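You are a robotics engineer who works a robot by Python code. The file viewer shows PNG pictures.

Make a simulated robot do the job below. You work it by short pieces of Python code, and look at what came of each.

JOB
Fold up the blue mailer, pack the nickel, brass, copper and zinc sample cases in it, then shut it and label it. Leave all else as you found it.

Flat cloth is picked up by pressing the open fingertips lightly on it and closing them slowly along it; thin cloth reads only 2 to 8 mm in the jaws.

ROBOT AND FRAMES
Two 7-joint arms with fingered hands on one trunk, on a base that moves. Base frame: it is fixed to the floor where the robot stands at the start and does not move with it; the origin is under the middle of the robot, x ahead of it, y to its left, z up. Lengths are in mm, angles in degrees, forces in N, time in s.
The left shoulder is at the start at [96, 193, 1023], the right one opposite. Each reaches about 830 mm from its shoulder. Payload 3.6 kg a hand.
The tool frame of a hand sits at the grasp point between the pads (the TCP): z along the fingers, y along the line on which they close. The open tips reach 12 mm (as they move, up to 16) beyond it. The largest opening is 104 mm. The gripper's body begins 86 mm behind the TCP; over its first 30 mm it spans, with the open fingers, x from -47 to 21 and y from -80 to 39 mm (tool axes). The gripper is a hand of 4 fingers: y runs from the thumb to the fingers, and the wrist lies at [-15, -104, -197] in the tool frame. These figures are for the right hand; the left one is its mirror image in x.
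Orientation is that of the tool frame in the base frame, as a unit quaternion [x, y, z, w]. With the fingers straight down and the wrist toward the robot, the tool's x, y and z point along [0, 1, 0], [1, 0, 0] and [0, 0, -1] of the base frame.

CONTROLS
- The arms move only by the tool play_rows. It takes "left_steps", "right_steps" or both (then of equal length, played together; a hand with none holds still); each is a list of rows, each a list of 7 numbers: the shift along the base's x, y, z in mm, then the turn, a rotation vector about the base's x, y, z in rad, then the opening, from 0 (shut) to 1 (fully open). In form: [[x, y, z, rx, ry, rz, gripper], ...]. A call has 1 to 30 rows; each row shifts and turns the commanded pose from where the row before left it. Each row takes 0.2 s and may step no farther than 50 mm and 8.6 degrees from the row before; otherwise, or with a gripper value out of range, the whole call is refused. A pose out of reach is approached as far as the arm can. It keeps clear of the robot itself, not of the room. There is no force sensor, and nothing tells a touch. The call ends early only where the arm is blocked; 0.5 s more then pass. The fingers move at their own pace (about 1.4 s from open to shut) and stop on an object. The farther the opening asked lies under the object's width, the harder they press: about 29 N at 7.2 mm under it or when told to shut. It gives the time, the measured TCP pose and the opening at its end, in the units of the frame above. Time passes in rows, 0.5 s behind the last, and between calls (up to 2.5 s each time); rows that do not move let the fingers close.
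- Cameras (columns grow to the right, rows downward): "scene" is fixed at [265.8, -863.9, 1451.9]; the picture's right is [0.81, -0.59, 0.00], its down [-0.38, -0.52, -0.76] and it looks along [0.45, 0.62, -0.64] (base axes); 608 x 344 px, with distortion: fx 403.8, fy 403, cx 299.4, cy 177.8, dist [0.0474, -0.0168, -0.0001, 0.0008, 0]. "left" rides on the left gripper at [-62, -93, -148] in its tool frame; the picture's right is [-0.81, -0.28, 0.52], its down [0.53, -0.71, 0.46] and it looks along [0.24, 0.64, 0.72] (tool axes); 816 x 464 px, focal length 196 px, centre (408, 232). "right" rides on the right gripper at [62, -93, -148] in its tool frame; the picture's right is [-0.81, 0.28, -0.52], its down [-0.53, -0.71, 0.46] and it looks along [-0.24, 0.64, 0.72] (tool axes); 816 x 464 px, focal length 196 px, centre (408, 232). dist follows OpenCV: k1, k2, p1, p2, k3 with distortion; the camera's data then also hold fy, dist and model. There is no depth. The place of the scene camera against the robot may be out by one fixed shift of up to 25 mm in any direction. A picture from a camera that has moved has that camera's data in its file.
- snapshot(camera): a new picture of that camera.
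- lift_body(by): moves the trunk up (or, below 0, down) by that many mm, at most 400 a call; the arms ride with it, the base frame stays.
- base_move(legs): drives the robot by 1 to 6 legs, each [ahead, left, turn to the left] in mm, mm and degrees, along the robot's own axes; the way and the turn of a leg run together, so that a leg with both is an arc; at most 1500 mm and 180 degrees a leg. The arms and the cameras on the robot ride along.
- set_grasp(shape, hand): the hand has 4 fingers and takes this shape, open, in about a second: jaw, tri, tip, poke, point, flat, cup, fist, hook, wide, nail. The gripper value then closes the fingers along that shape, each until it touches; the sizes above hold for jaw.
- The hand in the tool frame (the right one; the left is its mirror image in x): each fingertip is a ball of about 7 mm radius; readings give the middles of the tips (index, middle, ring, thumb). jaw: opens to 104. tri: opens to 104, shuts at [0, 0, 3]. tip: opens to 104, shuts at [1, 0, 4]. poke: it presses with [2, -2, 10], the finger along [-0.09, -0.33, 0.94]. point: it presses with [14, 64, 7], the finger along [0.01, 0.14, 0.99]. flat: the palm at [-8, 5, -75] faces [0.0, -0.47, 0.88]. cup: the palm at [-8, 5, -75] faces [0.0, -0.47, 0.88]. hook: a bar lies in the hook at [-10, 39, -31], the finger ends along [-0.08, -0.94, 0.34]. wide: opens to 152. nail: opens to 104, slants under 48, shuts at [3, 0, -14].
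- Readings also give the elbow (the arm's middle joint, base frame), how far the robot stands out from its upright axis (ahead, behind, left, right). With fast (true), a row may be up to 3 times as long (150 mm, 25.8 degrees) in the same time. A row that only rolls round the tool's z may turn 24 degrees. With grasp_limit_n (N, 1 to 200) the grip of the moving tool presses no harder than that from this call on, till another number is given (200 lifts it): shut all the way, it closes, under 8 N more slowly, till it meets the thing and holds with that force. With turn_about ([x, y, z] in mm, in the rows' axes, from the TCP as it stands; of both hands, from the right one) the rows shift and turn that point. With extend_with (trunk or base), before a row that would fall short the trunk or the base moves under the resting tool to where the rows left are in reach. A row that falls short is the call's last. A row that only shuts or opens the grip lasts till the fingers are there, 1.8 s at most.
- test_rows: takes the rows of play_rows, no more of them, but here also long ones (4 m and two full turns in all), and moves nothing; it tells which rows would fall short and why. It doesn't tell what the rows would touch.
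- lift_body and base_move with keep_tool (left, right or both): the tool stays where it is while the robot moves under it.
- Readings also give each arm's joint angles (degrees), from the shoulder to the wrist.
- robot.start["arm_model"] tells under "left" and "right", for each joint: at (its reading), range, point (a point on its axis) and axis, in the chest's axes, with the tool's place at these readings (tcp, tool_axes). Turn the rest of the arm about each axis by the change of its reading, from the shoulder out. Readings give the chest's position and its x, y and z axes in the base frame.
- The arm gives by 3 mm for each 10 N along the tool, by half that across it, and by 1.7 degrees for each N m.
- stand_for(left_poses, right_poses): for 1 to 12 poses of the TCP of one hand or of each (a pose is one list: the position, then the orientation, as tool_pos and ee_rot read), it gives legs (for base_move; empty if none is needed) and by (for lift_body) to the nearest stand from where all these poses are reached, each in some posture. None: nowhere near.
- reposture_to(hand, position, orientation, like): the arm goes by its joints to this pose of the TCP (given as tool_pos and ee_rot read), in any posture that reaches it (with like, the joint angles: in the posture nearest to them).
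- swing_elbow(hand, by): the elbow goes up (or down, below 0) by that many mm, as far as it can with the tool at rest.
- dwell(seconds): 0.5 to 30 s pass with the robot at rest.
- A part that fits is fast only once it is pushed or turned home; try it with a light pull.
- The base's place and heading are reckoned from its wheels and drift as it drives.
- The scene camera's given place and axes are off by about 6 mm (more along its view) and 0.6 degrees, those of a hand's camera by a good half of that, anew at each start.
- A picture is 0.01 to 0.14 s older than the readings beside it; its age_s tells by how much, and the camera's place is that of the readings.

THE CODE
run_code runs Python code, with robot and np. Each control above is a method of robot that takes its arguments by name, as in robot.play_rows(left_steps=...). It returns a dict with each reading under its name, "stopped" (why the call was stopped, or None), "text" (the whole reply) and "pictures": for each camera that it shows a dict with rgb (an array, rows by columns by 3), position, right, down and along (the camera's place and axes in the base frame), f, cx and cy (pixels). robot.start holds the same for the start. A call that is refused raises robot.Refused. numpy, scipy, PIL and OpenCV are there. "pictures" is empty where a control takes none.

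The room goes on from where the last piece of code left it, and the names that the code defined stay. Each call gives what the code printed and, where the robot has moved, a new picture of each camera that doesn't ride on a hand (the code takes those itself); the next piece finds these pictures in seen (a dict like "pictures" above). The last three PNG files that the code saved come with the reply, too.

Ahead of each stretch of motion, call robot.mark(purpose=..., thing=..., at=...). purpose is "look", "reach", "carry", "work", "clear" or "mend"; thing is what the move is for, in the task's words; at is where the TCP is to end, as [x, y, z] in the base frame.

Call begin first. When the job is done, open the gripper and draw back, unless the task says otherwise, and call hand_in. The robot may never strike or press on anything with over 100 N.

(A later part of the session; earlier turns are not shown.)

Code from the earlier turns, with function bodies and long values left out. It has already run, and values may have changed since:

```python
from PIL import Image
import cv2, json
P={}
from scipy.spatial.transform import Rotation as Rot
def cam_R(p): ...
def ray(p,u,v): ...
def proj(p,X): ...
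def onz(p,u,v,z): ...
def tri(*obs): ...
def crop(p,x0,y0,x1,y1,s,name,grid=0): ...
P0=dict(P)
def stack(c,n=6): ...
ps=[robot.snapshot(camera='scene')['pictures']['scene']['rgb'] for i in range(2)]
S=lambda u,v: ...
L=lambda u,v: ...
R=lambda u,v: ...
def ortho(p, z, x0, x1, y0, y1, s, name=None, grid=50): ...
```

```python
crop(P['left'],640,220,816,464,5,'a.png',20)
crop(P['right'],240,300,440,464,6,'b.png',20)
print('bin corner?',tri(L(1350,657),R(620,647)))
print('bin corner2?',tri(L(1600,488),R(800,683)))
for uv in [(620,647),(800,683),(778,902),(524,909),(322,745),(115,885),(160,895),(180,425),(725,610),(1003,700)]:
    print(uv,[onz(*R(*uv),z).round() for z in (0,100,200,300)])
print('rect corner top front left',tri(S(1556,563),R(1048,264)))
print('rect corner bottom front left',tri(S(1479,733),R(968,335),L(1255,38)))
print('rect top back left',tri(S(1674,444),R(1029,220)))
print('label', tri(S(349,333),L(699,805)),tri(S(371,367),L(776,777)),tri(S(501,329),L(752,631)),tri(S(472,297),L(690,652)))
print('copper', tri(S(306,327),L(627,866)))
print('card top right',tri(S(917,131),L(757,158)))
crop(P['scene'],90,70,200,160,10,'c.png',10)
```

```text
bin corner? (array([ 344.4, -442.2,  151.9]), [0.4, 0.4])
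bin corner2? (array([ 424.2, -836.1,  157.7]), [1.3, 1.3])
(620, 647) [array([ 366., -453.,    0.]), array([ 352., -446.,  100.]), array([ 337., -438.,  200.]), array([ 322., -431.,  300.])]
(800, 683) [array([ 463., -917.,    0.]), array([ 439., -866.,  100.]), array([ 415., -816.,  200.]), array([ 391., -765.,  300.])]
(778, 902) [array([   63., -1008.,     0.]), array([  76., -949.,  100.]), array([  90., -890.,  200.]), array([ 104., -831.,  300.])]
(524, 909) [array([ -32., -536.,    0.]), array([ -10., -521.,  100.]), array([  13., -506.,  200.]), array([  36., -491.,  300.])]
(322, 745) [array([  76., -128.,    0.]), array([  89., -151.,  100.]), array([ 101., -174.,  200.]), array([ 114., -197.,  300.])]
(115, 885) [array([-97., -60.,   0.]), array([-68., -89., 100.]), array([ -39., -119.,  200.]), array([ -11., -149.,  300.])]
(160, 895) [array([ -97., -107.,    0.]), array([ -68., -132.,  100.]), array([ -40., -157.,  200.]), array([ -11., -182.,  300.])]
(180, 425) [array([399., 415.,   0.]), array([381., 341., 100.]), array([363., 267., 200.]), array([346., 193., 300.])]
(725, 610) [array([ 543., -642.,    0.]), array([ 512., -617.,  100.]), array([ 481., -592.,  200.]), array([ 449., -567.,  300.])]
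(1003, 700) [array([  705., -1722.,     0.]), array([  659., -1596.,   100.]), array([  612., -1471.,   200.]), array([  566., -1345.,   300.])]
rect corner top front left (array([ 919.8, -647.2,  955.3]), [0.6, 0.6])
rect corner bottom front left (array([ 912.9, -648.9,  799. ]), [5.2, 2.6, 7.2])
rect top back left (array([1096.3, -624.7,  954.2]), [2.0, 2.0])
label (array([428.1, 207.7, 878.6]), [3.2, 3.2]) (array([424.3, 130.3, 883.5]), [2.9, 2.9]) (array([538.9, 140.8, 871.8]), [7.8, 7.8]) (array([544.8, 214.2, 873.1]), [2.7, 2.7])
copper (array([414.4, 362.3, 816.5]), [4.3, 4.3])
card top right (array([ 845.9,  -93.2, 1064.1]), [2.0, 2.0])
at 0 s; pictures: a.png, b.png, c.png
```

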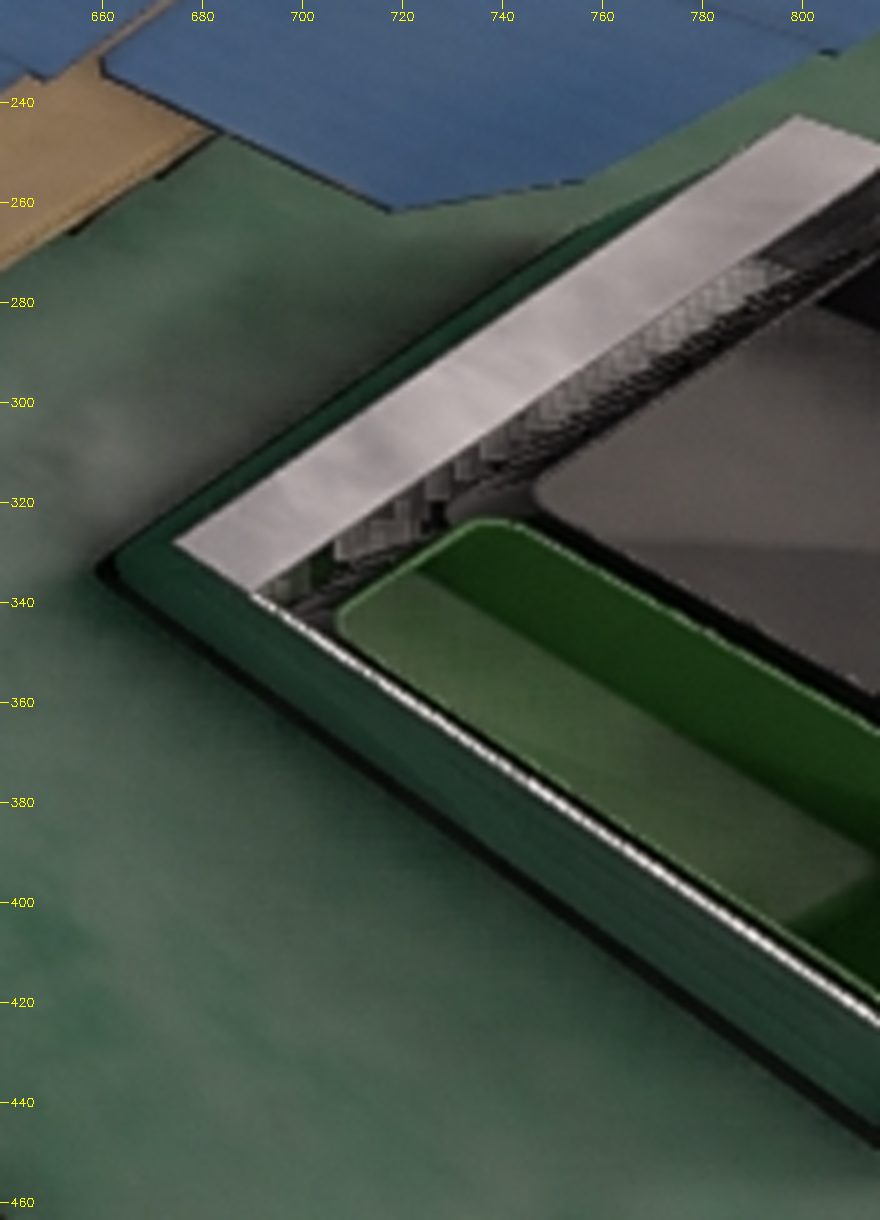

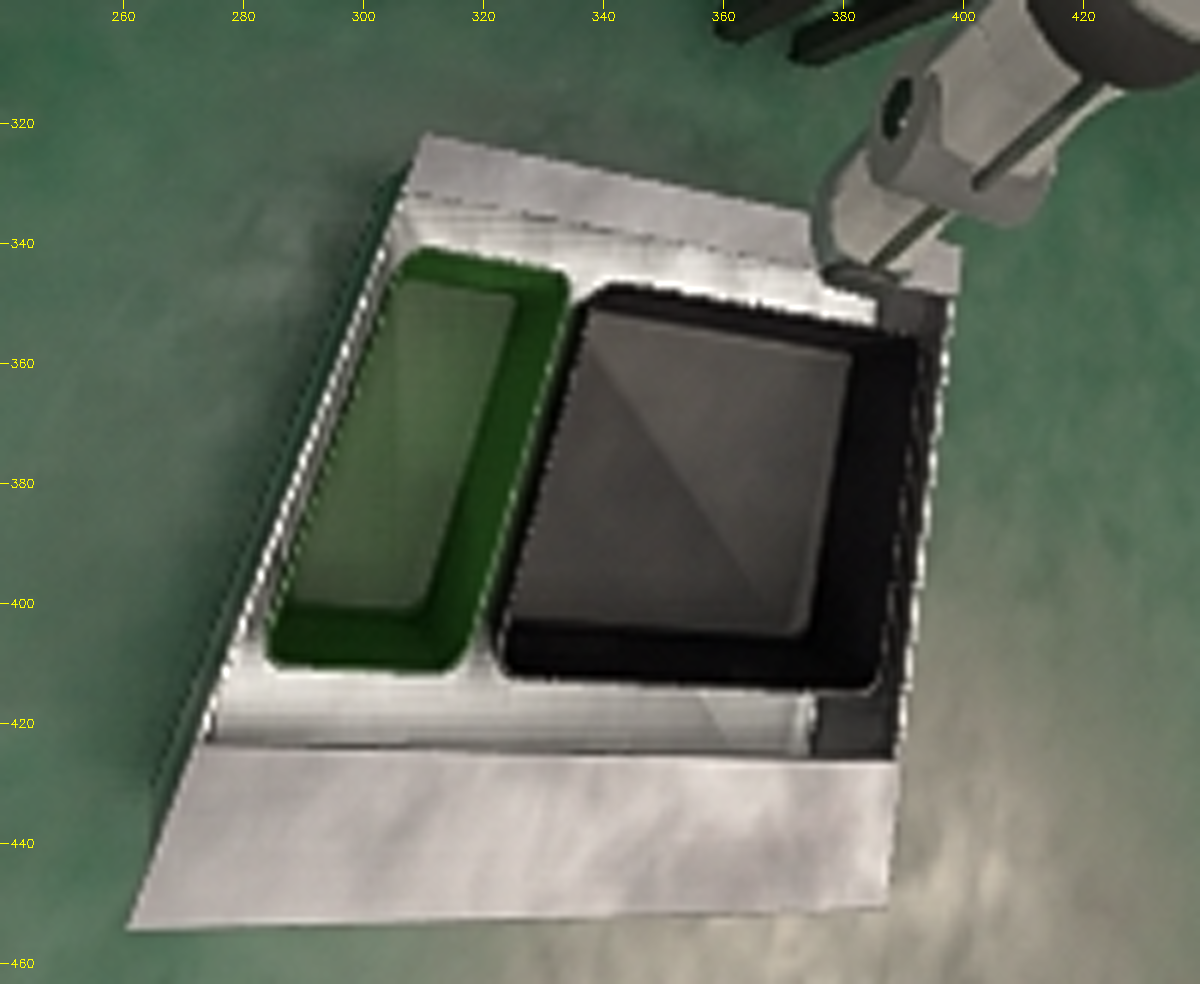

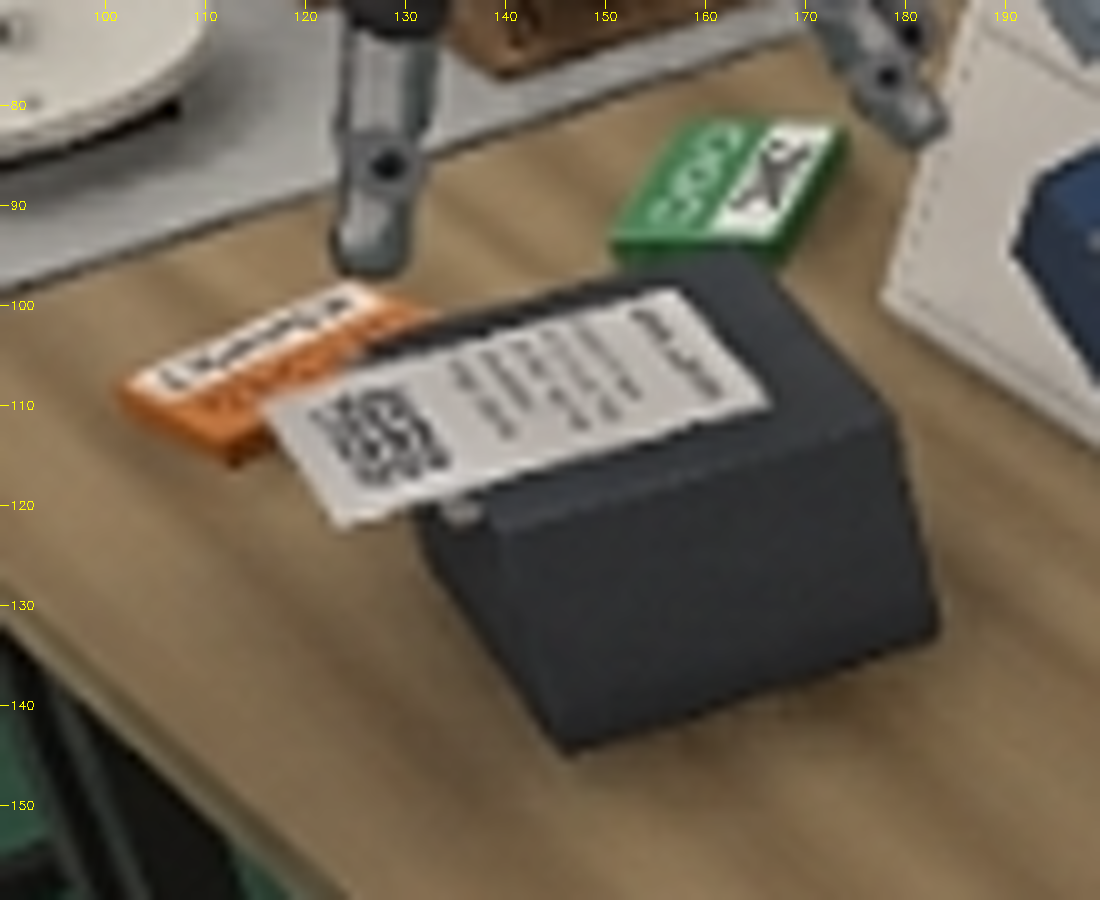

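```python
def pose_of(r,h): return np.array(r[h+'_tool_pos'],float),Rot.from_quat(r[h+'_ee_rot']).as_matrix()
st=robot.start
def tips_of(r,h):
    p,Rm=pose_of(r,h); return p+np.array(r[h+'_fingertips'])@Rm.T
print(proj(P['scene'],tips_of(st,'right')),proj(P['scene'],tips_of(st,'left')))
print(proj(P['right'],tips_of(st,'right')),proj(P['left'],tips_of(st,'left')))
def sideview(p,pos,Rm,xoff,name,s=3.5):
    ys=np.arange(-260,110,1/s); zs=np.arange(-290,40,1/s)
    Y,Z=np.meshgrid(ys,zs); pts=pos+np.stack([np.full(Y.size,xoff),Y.ravel(),Z.ravel()],1)@Rm.T
    uv=proj(p,pts)
    im=cv2.remap(p['rgb'],uv[:,0].reshape(Y.shape).astype(np.float32),uv[:,1].reshape(Y.shape).astype(np.float32),cv2.INTER_CUBIC)
    ov=im.copy()
    for y in range(-260,110,20): cv2.line(ov,(int((y+260)*s),0),(int((y+260)*s),im.shape[0]),(255,255,0),1); cv2.putText(im,str(y),(int((y+260)*s),12),0,.4,(255,255,0),1)
    for z in range(-280,40,20): cv2.line(ov,(0,int((z+290)*s)),(im.shape[1],int((z+290)*s)),(255,255,0),1); cv2.putText(im,str(z),(0,int((z+290)*s)),0,.4,(255,255,0),1)
    Image.fromarray(cv2.addWeighted(im,.8,ov,.2,0)).save(name)
sideview(P['scene'],*pose_of(st,'right'),-10,'a.png')
sideview(P['scene'],*pose_of(st,'left'),0,'b.png')
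crop(P['scene'],0,0,220,344,4,'c.png',20)
```

```text
[[190.06634275 269.24898159]
 [195.42144266 276.18255396]
 [199.824297   281.97563904]
 [116.94167911 310.45117551]] [[179.39961127  84.19400915]
 [177.40544675  81.64532801]
 [174.62792031  77.2583314 ]
 [126.89970252  97.37570534]]
[[416.44583616 223.77368219]
 [428.11685808 231.27357048]
 [440.81692089 237.42284144]
 [385.46949882 333.626444  ]] [[399.70648451 223.34951883]
 [388.54086157 230.10062616]
 [374.5735181  235.95260754]
 [431.58884293 335.37970231]]
at 0 s; pictures: a.png, b.png, c.png
```

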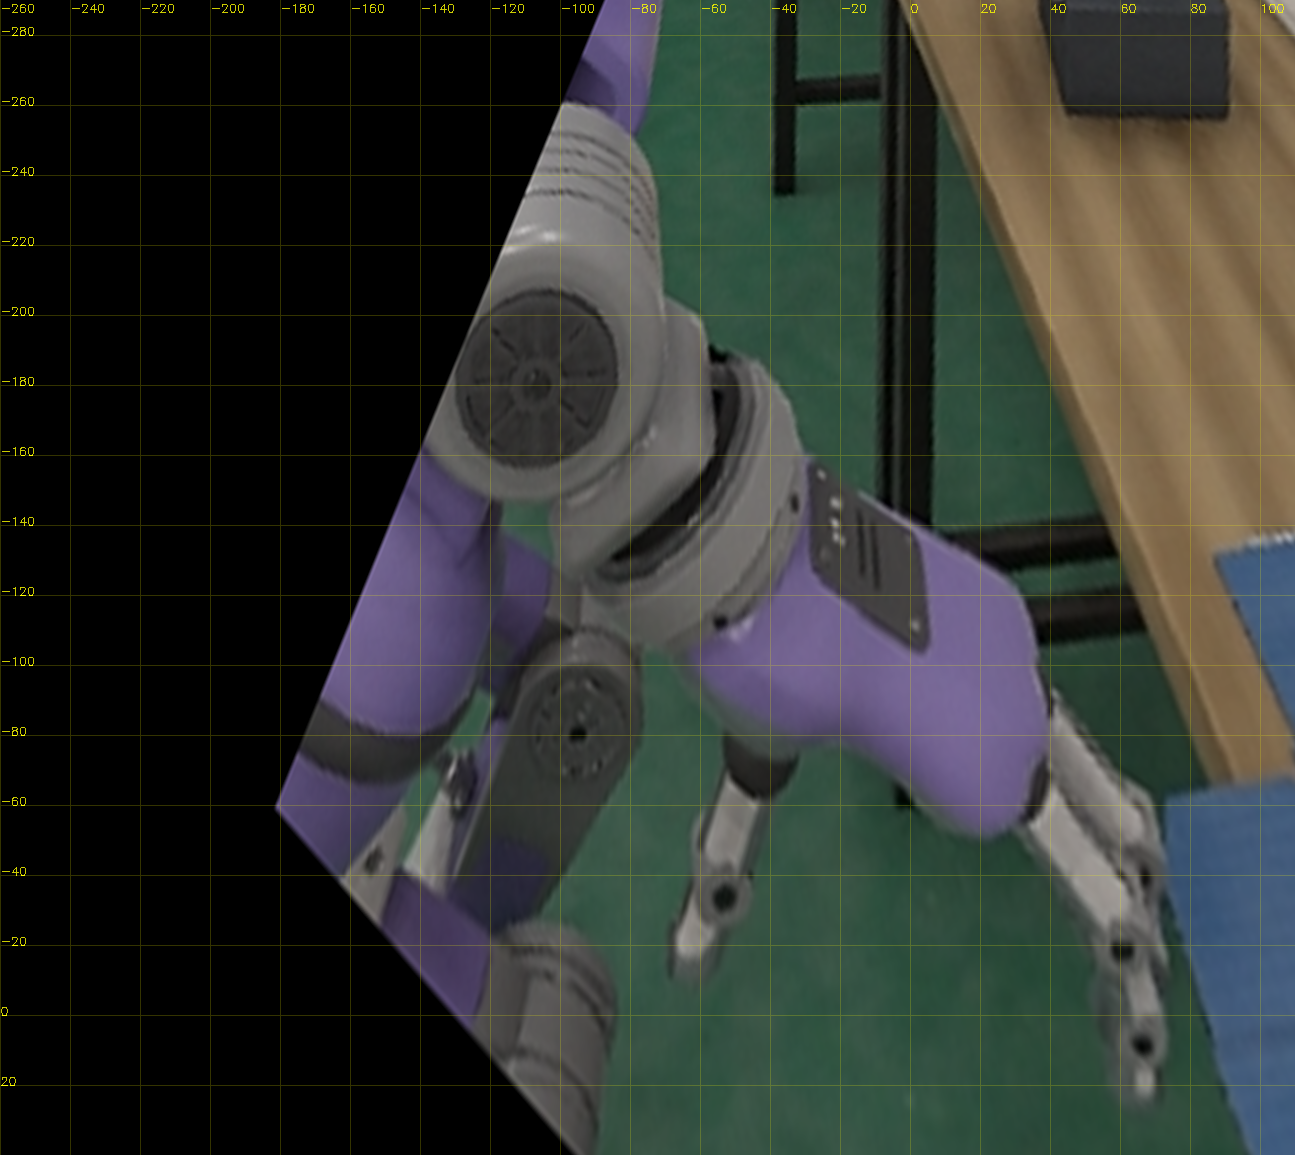

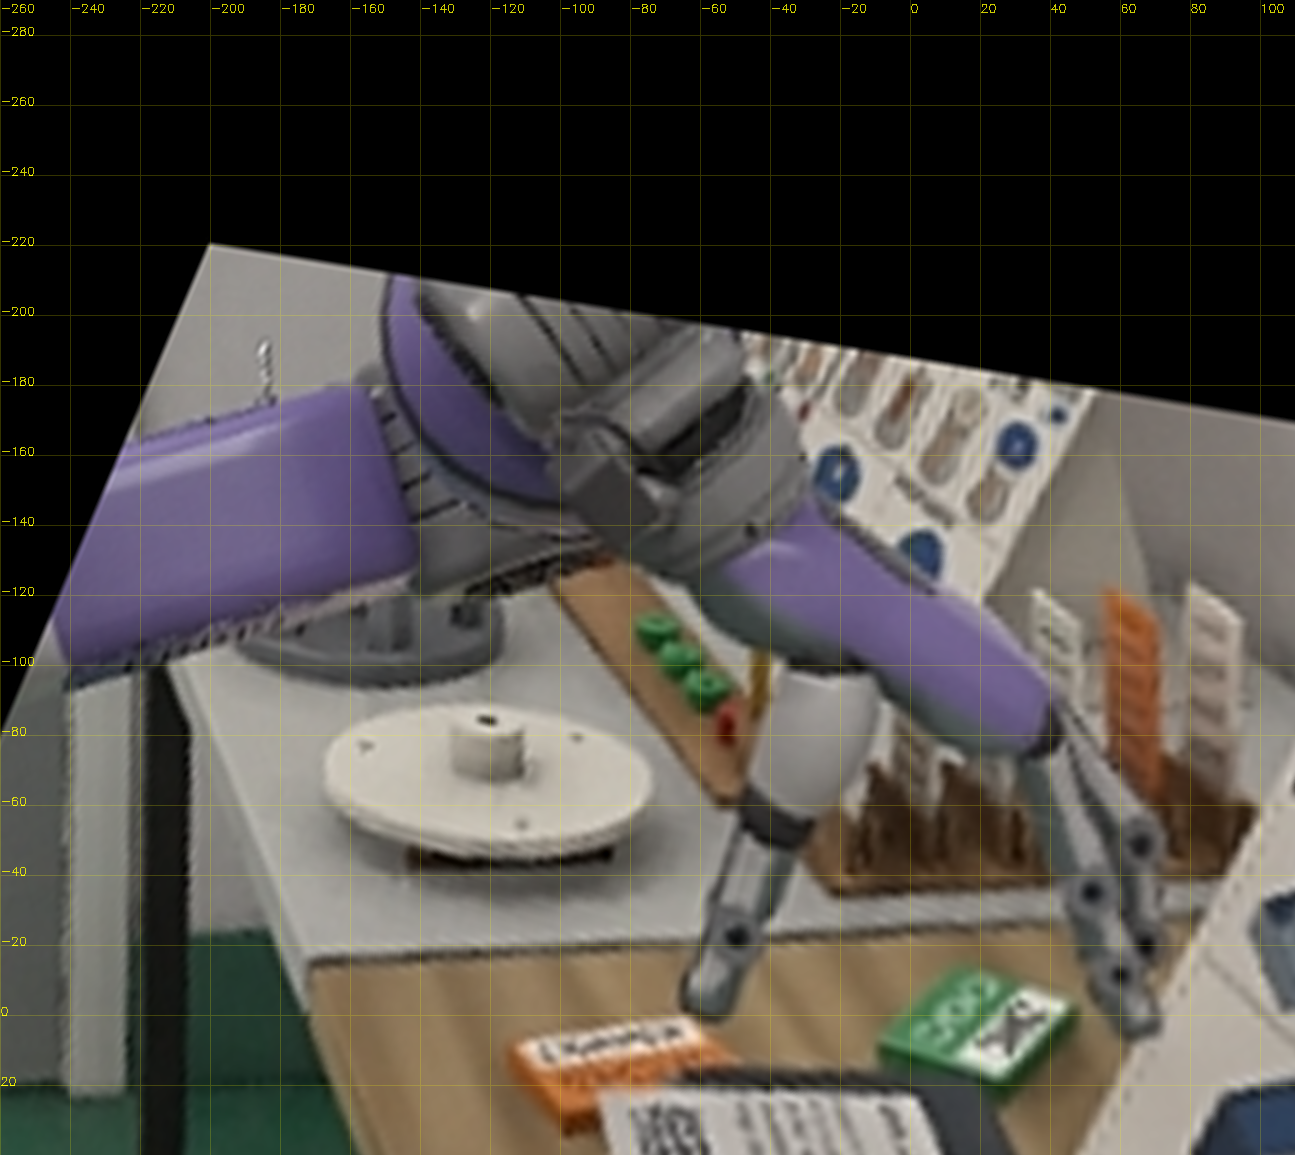

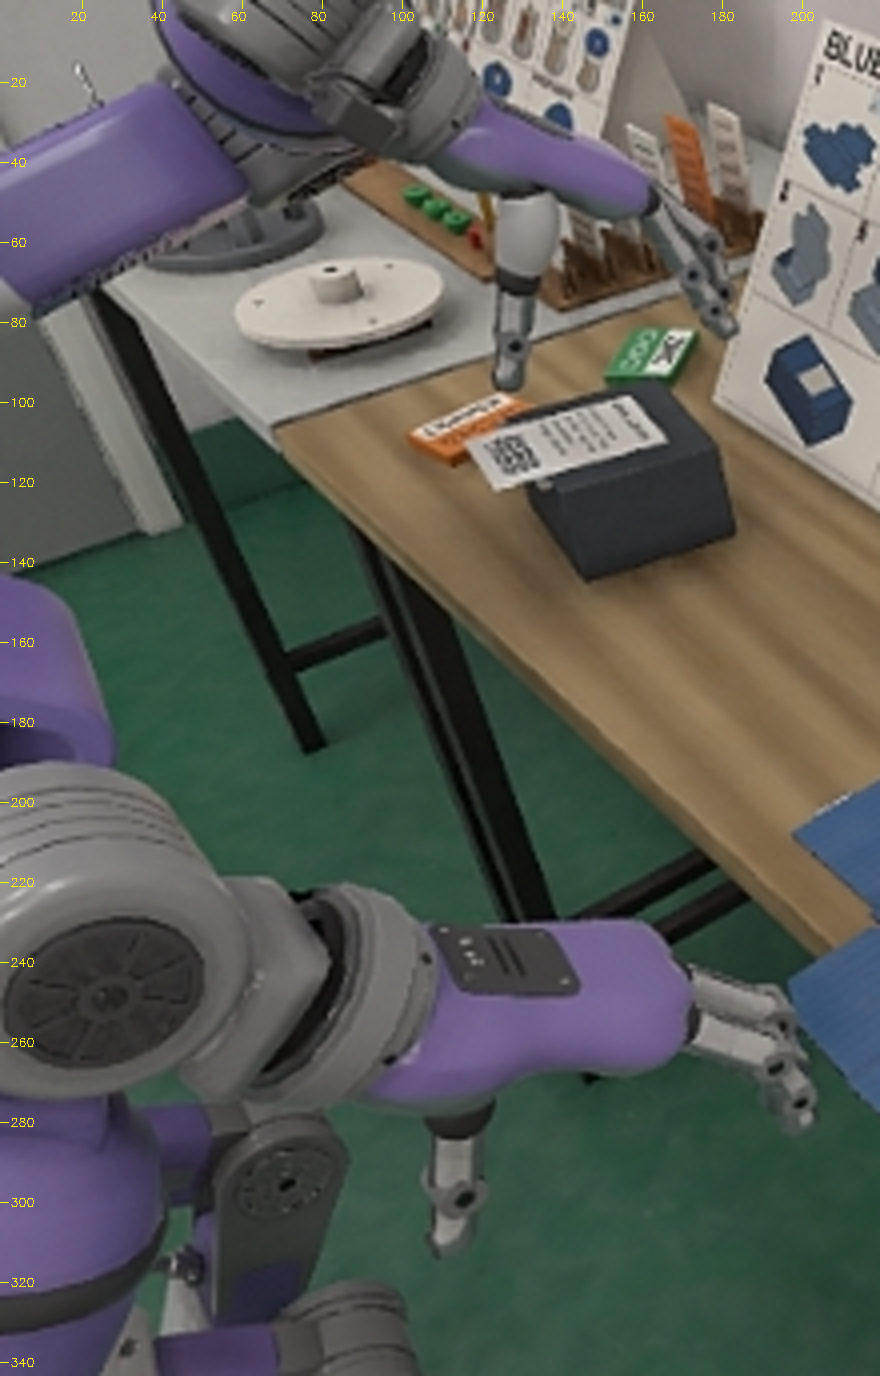

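```python
from scipy.optimize import least_squares
AM=st['arm_model']
def rv(a,ang): return Rot.from_rotvec(np.array(a,float)/np.linalg.norm(a)*np.radians(ang)).as_matrix()
def _rod(a,t):
    x,y,z=a;c=np.cos(t);s=np.sin(t);C=1-c
    return np.array([[c+x*x*C,x*y*C-z*s,x*z*C+y*s],[y*x*C+z*s,c+y*y*C,y*z*C-x*s],[z*x*C-y*s,z*y*C+x*s,c+z*z*C]])
_M={h:dict(at=np.array(AM[h]['at']),pt=np.array(AM[h]['point']),ax=np.array([np.array(a)/np.linalg.norm(a) for a in AM[h]['axis']]),tcp=np.array(AM[h]['tcp']),R=np.array(AM[h]['tool_axes']).T,rg=np.array(AM[h]['range'])) for h in AM}
def fk(h,q,chest,full=False):
    m=_M[h]; Rm=chest[1].copy(); t=chest[0].copy(); pts=[];axs=[]
    for i in range(7):
        pts.append(Rm@m['pt'][i]+t); axs.append(Rm@m['ax'][i])
        Ri=_rod(m['ax'][i],np.radians(q[i]-m['at'][i])); t=t+Rm@(m['pt'][i]-Ri@m['pt'][i]); Rm=Rm@Ri
    p=Rm@m['tcp']+t; Rt=Rm@m['R']
    return (p,Rt,np.array(pts),np.array(axs)) if full else (p,Rt)
def chest_of(r): return np.array(r['chest position'],float),np.array(r['chest axes'],float).T
print(fk('left',st['left_joint angles'],chest_of(st)))
def ik(h,p,Rt,chest,q0,it=60):
    m=_M[h]; q=np.array(q0,float); lo,hi=m['rg'].T; mid=(lo+hi)/2; half=(hi-lo)/2
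    for k in range(it):
        pp,RR,pts,axs=fk(h,q,chest,True)
        e=np.r_[(p-pp)/300,Rot.from_matrix(Rt@RR.T).as_rotvec()]
        J=np.vstack([np.cross(axs,pp-pts).T/300,axs.T])
        Ji=J.T@np.linalg.inv(J@J.T+1e-3*np.eye(6))
        g=-0.3*((q-mid)/half)**5 if k<it-8 else np.zeros(7)
        dq=Ji@e+(np.eye(7)-Ji@J)@g
        n=np.abs(dq).max(); dq*=min(1,.3/(n+1e-9))
        q=np.clip(q+np.degrees(dq),lo,hi)
    pp,RR,pts,axs=fk(h,q,chest,True)
    return q,np.linalg.norm(p-pp),np.degrees(np.linalg.norm(Rot.from_matrix(Rt@RR.T).as_rotvec())),np.min(np.minimum(q-lo,hi-q)),pts
for h in _M:
    pts=_M[h]['pt']; print(h,np.linalg.norm(pts[3]-pts[1]),np.linalg.norm(pts[5]-pts[3]))
# table frame
TH=8.65; T0=np.array([445,-285,800.]); RT=rv([0,0,1],TH)
R0=np.array([[0,1,0],[1,0,0],[0,0,-1.]]).T
def ori(yaw=0,pitch=0,roll=0):
    # yaw about z (to the left), pitch: finger ends swing ahead (+), roll: finger ends swing left (+)
    return rv([0,0,1],yaw)@rv([0,1,0],-pitch)@rv([1,0,0],roll)@R0
bc=np.array([48,-70,0.])
key={'right':[('front under',[-150,-20,0],(0,45,0)),('front over',[-60,0,60],(0,10,0)),('side',[0,-117,40],(90,0,0)),('side low',[-70,-230,0],(30,40,0)),('lid under',[230,-190,30],(60,35,0)),('lid up',[78,-150,150],(40,60,30)),('in',[0,0,15],(0,0,0)),('tuck',[60,0,290],(20,50,0))],
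 'left':[('hold',[30,40,12],(-60,0,0)),('hold0',[95,-80,12],(-60,0,0)),('side',[0,117,40],(-90,0,0)),('side low',[-70,230,0],(-30,40,0)),('in',[0,0,15],(0,0,0))]}
for lift,pit,cx in [(0,36.8,81),(120,25,55),(200,15,35),(280,3,5)]:
    ch=(np.array([-350+cx,75,233+lift]),rv([0,1,0],pit))
    print('lift',lift)
    for h in key:
        for n,p,o in key[h]:
            q,e,er,mg,pts=ik(h,bc+p,ori(*o),ch,[30,35,20,80,60,-60,30])
            print('  ',h,n,q.round(),round(e),round(er),round(mg),'elbow',pts[3].round())
```

```text
(array([ 485.20712651,  -16.04403819, 1020.07712945]), array([[-3.51726988e-04,  1.00002418e+00, -3.14683085e-04],
       [ 9.99999024e-01,  3.72030527e-04,  1.29616328e-03],
       [ 1.35607639e-03, -3.14201126e-04, -1.00002340e+00]]))
left 313.382593645531 289.451429431606
right 313.3649948542434 289.5233669326191
lift 0
   right front under [-62.  11.  -7. 144.  28.  25. -33.] 141 16 0 elbow [-560. -176.  240.]
   right front over [ 110.   73.  -66.  144.   51. -104.   96.] 170 34 0 elbow [-137. -408.  198.]
   right side [ 73.  79. -27. 118. 117. -81. -56.] 0 0 26 elbow [-189. -421.  177.]
   right side low [  0.  21.  63. 124. 112. -71. -59.] 0 0 20 elbow [-411. -252.  -14.]
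   right lid under [ 82.  44.  -6.  57. 105. -84. -72.] 0 0 31 elbow [ -72. -331.   80.]
   right lid up [ 53.  34.  32.  97. 122. -86. -38.] 0 0 29 elbow [-161. -305.  -13.]
   right in [117.  61. -83. 144.  50. -94.  89.] 52 9 0 elbow [ -79. -377.  195.]
   right tuck [102.  74. -25. 144.  49. -66.  62.] 60 9 0 elbow [-151. -413.  203.]
   left hold [112.  21. -77. 119.  59. -73.  37.] 0 0 25 elbow [ 40. 351. 149.]
   left hold0 [115.  -2. -78.  86.  61. -67.  27.] 0 0 21 elbow [ 52. 229. 162.]
   left side [110.  35. -68. 123.  88. -71.  -5.] 0 0 21 elbow [ 10. 423. 151.]
   left side low [-27.  24.   2. 144.  28. -25. -16.] 199 23 0 elbow [-496.  396.   71.]
   left in [  56.  -23.  -53.  114.  -38. -115.   30.] 47 7 0 elbow [-146.  124.  -36.]
lift 120
   right front under [-46.   7.  -6. 136.  28.  20. -29.] 0 0 8 elbow [-560. -152.  214.]
   right front over [  5.  19. -18. 144.  -9. -93.  24.] 106 17 0 elbow [-352. -211.   55.]
   right side [ 48.  69. -30. 109. 104. -75. -66.] 0 0 35 elbow [-204. -404.  239.]
   right side low [ -5.  16.  49. 107. 107. -71. -79.] 0 0 37 elbow [-409. -223.   81.]
   right lid under [  82.   32.    2.   15.   87.  -88. -103.] 4 0 13 elbow [ -40. -284.  225.]
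   right lid up [ 37.  30.  26.  81. 122. -90. -60.] 0 0 25 elbow [-197. -285.   92.]
   right in [ 44.  47. -45. 140.  16. -92.  61.] 0 0 4 elbow [-184. -334.  137.]
   right tuck [ 35.  47.  -0. 144.  26. -62.  37.] 89 12 0 elbow [-213. -346.  140.]
   left hold [ 74.  19. -70. 109.  42. -70.  19.] 0 0 35 elbow [-40. 341. 153.]
   left hold0 [ 87.  -4. -78.  74.  49. -58.  16.] 0 0 19 elbow [ -2. 217. 202.]
   left side [ 78.  33. -67. 114.  74. -67. -19.] 0 0 30 elbow [-48. 414. 188.]
   left side low [-20.  23. -10. 137.  39. -14. -31.] 0 0 7 elbow [-460.  385.  119.]
   left in [  45.  -13.  -59.  105.  -22. -105.   51.] 0 0 10 elbow [-162.  173.   69.]
lift 200
   right front under [-42.  13. -12. 117.  39.  29. -36.] 0 0 24 elbow [-536. -182.  237.]
   right front over [ -8.  23. -20. 144. -12. -73.  32.] 0 0 0 elbow [-383. -232.  149.]
   right side [ 36.  59. -33.  97.  96. -73. -74.] 0 0 42 elbow [-211. -378.  275.]
   right side low [ -7.  14.  45.  90. 104. -72. -93.] 0 0 37 elbow [-390. -213.  145.]
   right lid under [  73.   29.    3.    2.   86.  -85. -116.] 56 1 0 elbow [ -51. -271.  307.]
   right lid up [ 31.  29.  21.  61. 120. -94. -76.] 0 0 21 elbow [-194. -277.  178.]
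   right in [ 13.  29. -27. 126.   2. -79.  38.] 0 0 18 elbow [-281. -255.  147.]
   right tuck [ 10.  30.  -1. 144.  22. -48.  15.] 26 3 0 elbow [-288. -274.  156.]
   left hold [ 51.  14. -63.  96.  36. -62.   4.] 0 0 37 elbow [-104.  319.  185.]
   left hold0 [ 69.  -9. -77.  56.  48. -48.   4.] 0 0 14 elbow [-46. 192. 255.]
   left side [ 56.  28. -62. 102.  67. -66. -33.] 0 0 42 elbow [-98. 391. 218.]
   left side low [-19.  31. -22. 118.  67.   3. -55.] 0 0 26 elbow [-425.  418.  185.]
   left in [ 38.  -6. -65.  93. -15. -93.  63.] 0 0 17 elbow [-163.  207.  150.]
lift 280
   right front under [-36.  21. -25.  96.  52.  42. -39.] 0 0 30 elbow [-491. -218.  266.]
   right front over [-17.  24. -23. 125. -15. -58.  38.] 0 0 19 elbow [-399. -232.  229.]
   right side [ 26.  46. -35.  77.  90. -73. -87.] 0 0 42 elbow [-214. -332.  312.]
   right side low [  -7.   14.   43.   65.  100.  -76. -109.] 0 0 37 elbow [-354. -214.  215.]
   right lid under [  45.   25.    8.   22.   89.  -82. -110.] 121 1 20 elbow [-117. -252.  321.]
   right lid up [  36.   27.   22.   23.  104. -105.  -99.] 12 0 10 elbow [-153. -271.  299.]
   right in [  1.  23. -27. 107.  -1. -63.  35.] 0 0 37 elbow [-309. -226.  218.]
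   right tuck [ -7.  23.  -3. 133.  26. -31.  -1.] 0 0 11 elbow [-346. -236.  223.]
   left hold [ 35.   8. -61.  74.  38. -49.  -9.] 0 0 31 elbow [-145.  286.  256.]
   left hold0 [ 55. -23. -78.  16.  71. -30. -28.] 19 1 0 elbow [-103.  119.  348.]
   left side [ 36.  20. -56.  83.  65. -62. -50.] 0 0 43 elbow [-145.  350.  269.]
   left side low [ -25.    0.    1.   95.  104.  -31. -113.] 0 0 23 elbow [-447.  270.  223.]
   left in [ 31.  -6. -70.  74. -11. -76.  73.] 0 0 17 elbow [-174.  208.  244.]
at 0 s; pictures: none, as the robot has not moved
```

```python
def show(r):
    print('t',r['clock'],'stopped',r['stopped'])
    for h in ('left','right'):
        print(' ',h,r[h+'_tool_pos'],r[h+'_ee_rot'],'w',r[h+'_gripper_width'],r[h+'_shape'],'q',r[h+'_joint angles'],'el',r[h+'_elbow'])
    print('  base',r['robot x, y, heading'],'chest',r['chest position'],r['chest axes'][0],r['trunk travel left (down, up)'])
tgt=T0+RT@np.array([-360,75,0]); print(tgt)
robot.mark(purpose='reach',thing='blue mailer',at=[560,-205,1021])
r=robot.lift_body(by=200,keep_tool='both'); show(r); print(r['text'][:300])
```

```text
[  77.81495583 -264.9964168   800.        ]
t 3.7 stopped None
  left [484.4, -15.1, 1020.3] [0.707, 0.707, 0.0, 0.0] w 103.8 jaw q [106.4, 22.8, -83.4, 114.0, 48.8, -95.3, 86.8] el [354.9, 286.2, 1190.8]
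  right [304.0, -438.5, 919.3] [0.707, 0.707, -0.001, 0.0] w 103.6 jaw q [-15.6, 38.4, 50.0, 128.4, 61.0, -74.0, -5.0] el [-73.9, -406.1, 1028.7]
  base [-1.1, -1.2, -0.1] chest [38.6, 1.5, 1229.8] [0.9193, 0.0, -0.3936] [-450.0, 86.0]
clock: 3.7
left_tool_pos: [484.4, -15.1, 1020.3]
left_ee_rot: [0.707, 0.707, 0.0, 0.0]
left_gripper_width: 103.8
left_shape: jaw
left_fingertips: [[-5.1, 57.4, 2.8], [10.8, 59.3, 3.6], [28.4, 60.8, 0.2], [0.9, -59.0, 1.7]]
left_joint angles: [106.4, 22.8, -83.4, 114.0, 48.8, -95.3, 86.8]
left_elbow:
at 4 s; pictures: scene
```

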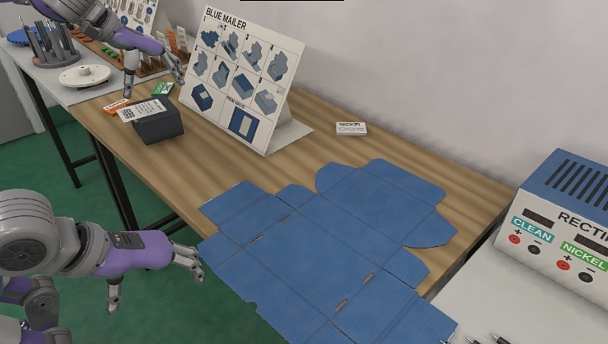

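```python
r=robot.base_move(legs=[[60,-269,8.75]]); show(r)
def snaps(save=True):
    global P
    P={c:robot.snapshot(camera=c)['pictures'][c] for c in ['scene','left','right']}
    if save:
        Image.fromarray(P['scene']['rgb']).resize((1824,1032),Image.LANCZOS).save('s.png')
        Image.fromarray(P['left']['rgb']).resize((1632,928),Image.LANCZOS).save('l.png')
        Image.fromarray(P['right']['rgb']).resize((1632,928),Image.LANCZOS).save('r.png')
    return P
P1=dict(snaps()); r1=r
```

```text
t 10.2 stopped stopped in leg 1: the robot was blocked (the scanner: something stands in the base's way); the commanded pose is now the measured one
  left [546.0, -169.8, 1020.8] [0.66, 0.751, 0.0, 0.0] w 103.8 jaw q [106.5, 22.8, -83.4, 114.0, 48.8, -95.4, 86.8] el [377.1, 113.2, 1188.8]
  right [421.3, -612.5, 919.9] [0.66, 0.752, 0.001, 0.0] w 103.6 jaw q [-15.6, 38.4, 50.1, 128.4, 61.1, -74.0, -5.1] el [43.1, -628.0, 1030.1]
  base [62.4, -217.9, 7.4] chest [104.1, -212.5, 1227.9] [0.9115, 0.1192, -0.3936] [-450.0, 86.0]
at 10 s; pictures: scene, s.png, l.png, r.png
```

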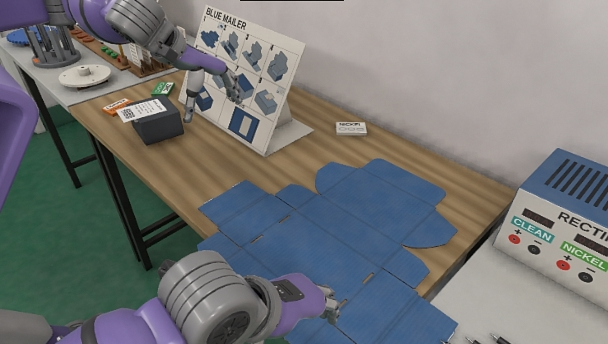

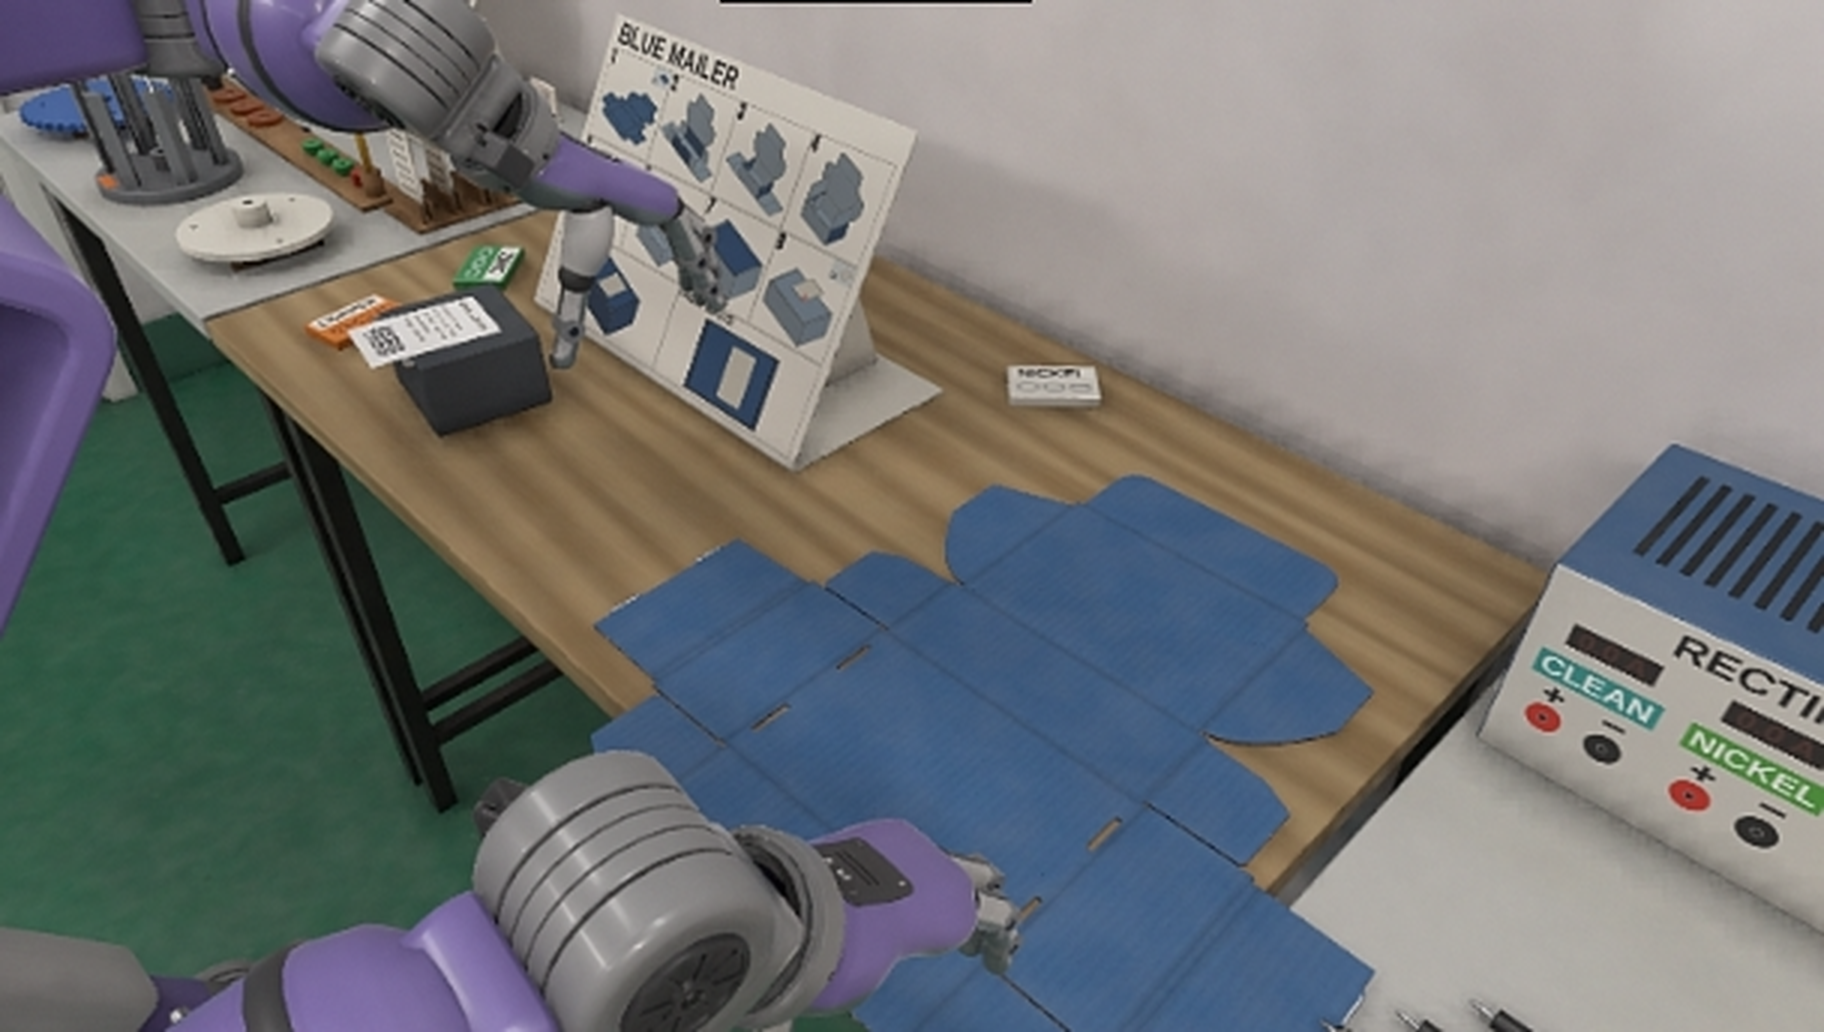

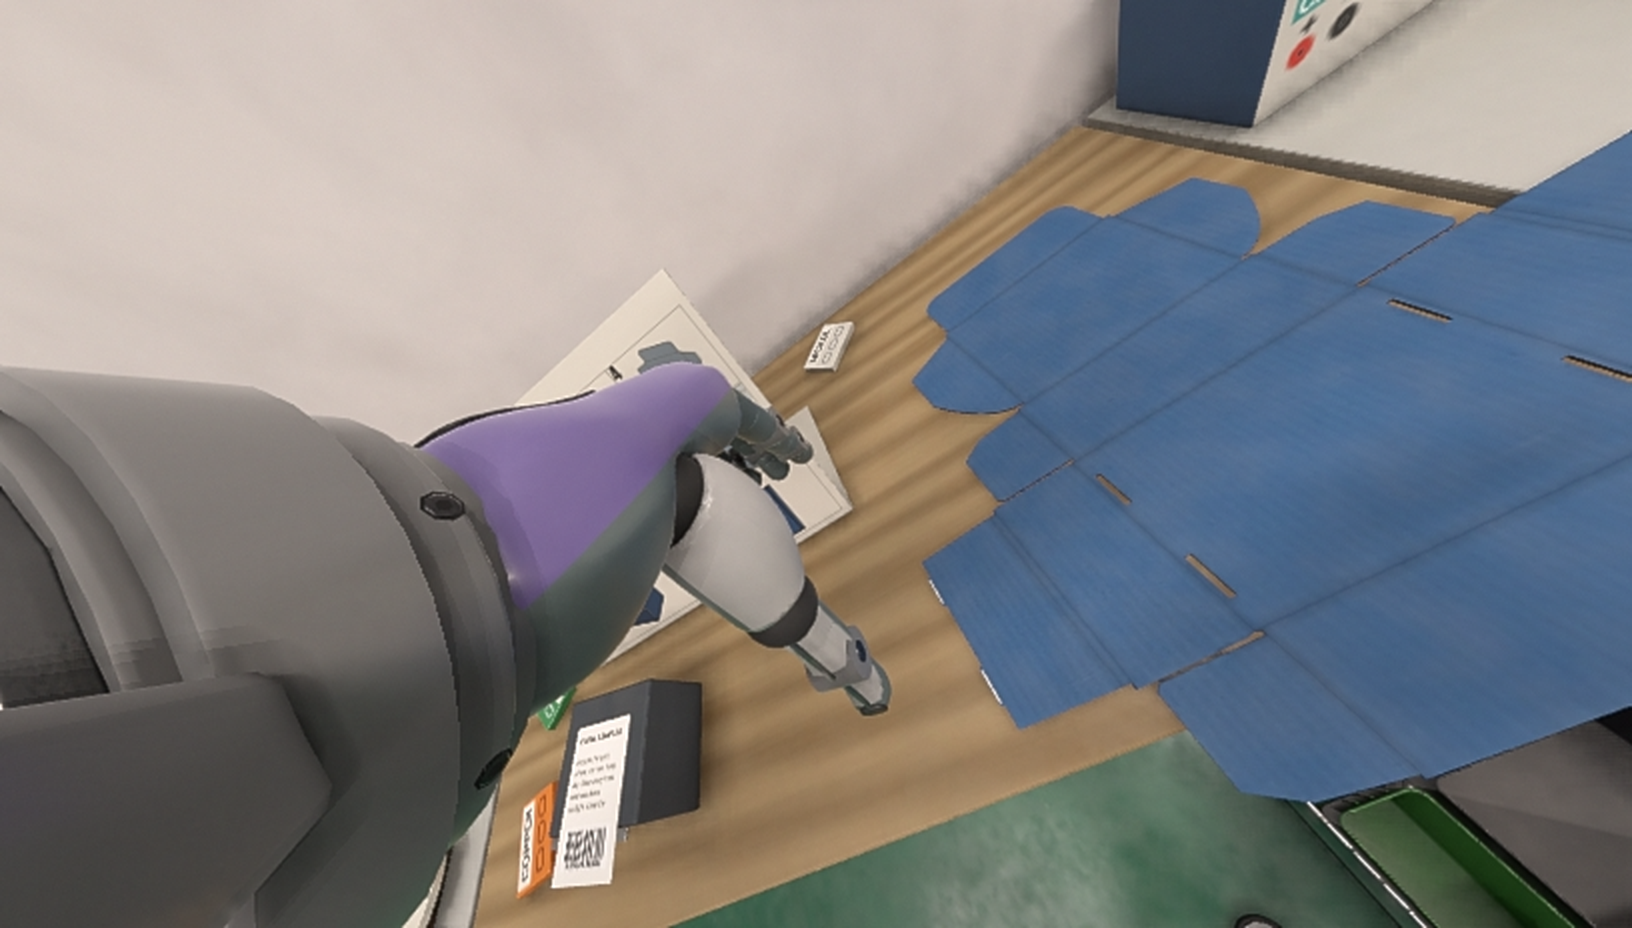

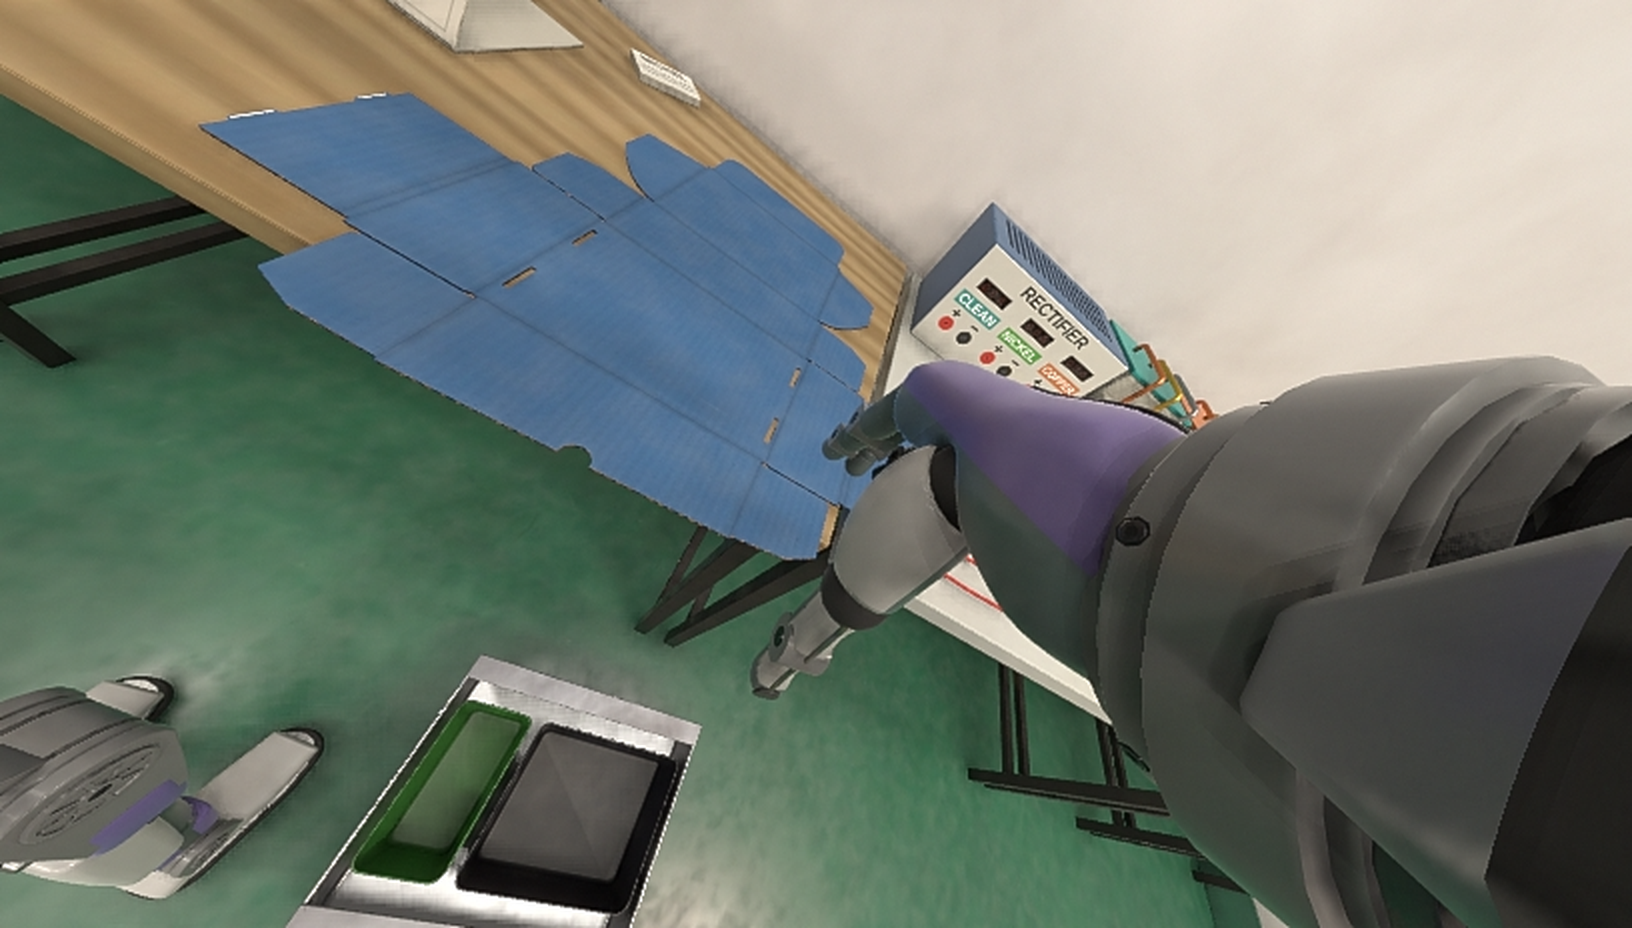

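```python
def orthoF(p,O,Rf,z,u0,u1,v0,v1,s,name=None,grid=20):
    q=dict(p); q['position']=Rf.T@(np.array(p['position'])-O)
    for k in ('right','down','along'): q[k]=Rf.T@np.array(p[k])
    return ortho(q,z,u0,u1,v0,v1,s,name,grid)
B0=np.array([585,-451,800.]); RB=rv([0,0,1],10)
orthoF(P1['left'],B0,RB,2,-170,400,-300,300,2,'a.png')
orthoF(P1['right'],B0,RB,2,-170,400,-300,300,2,'b.png')
orthoF(P0['scene'],B0,RB,2,-170,400,-300,300,2,'c.png')
```

```text
at 10 s; pictures: a.png, b.png, c.png
```

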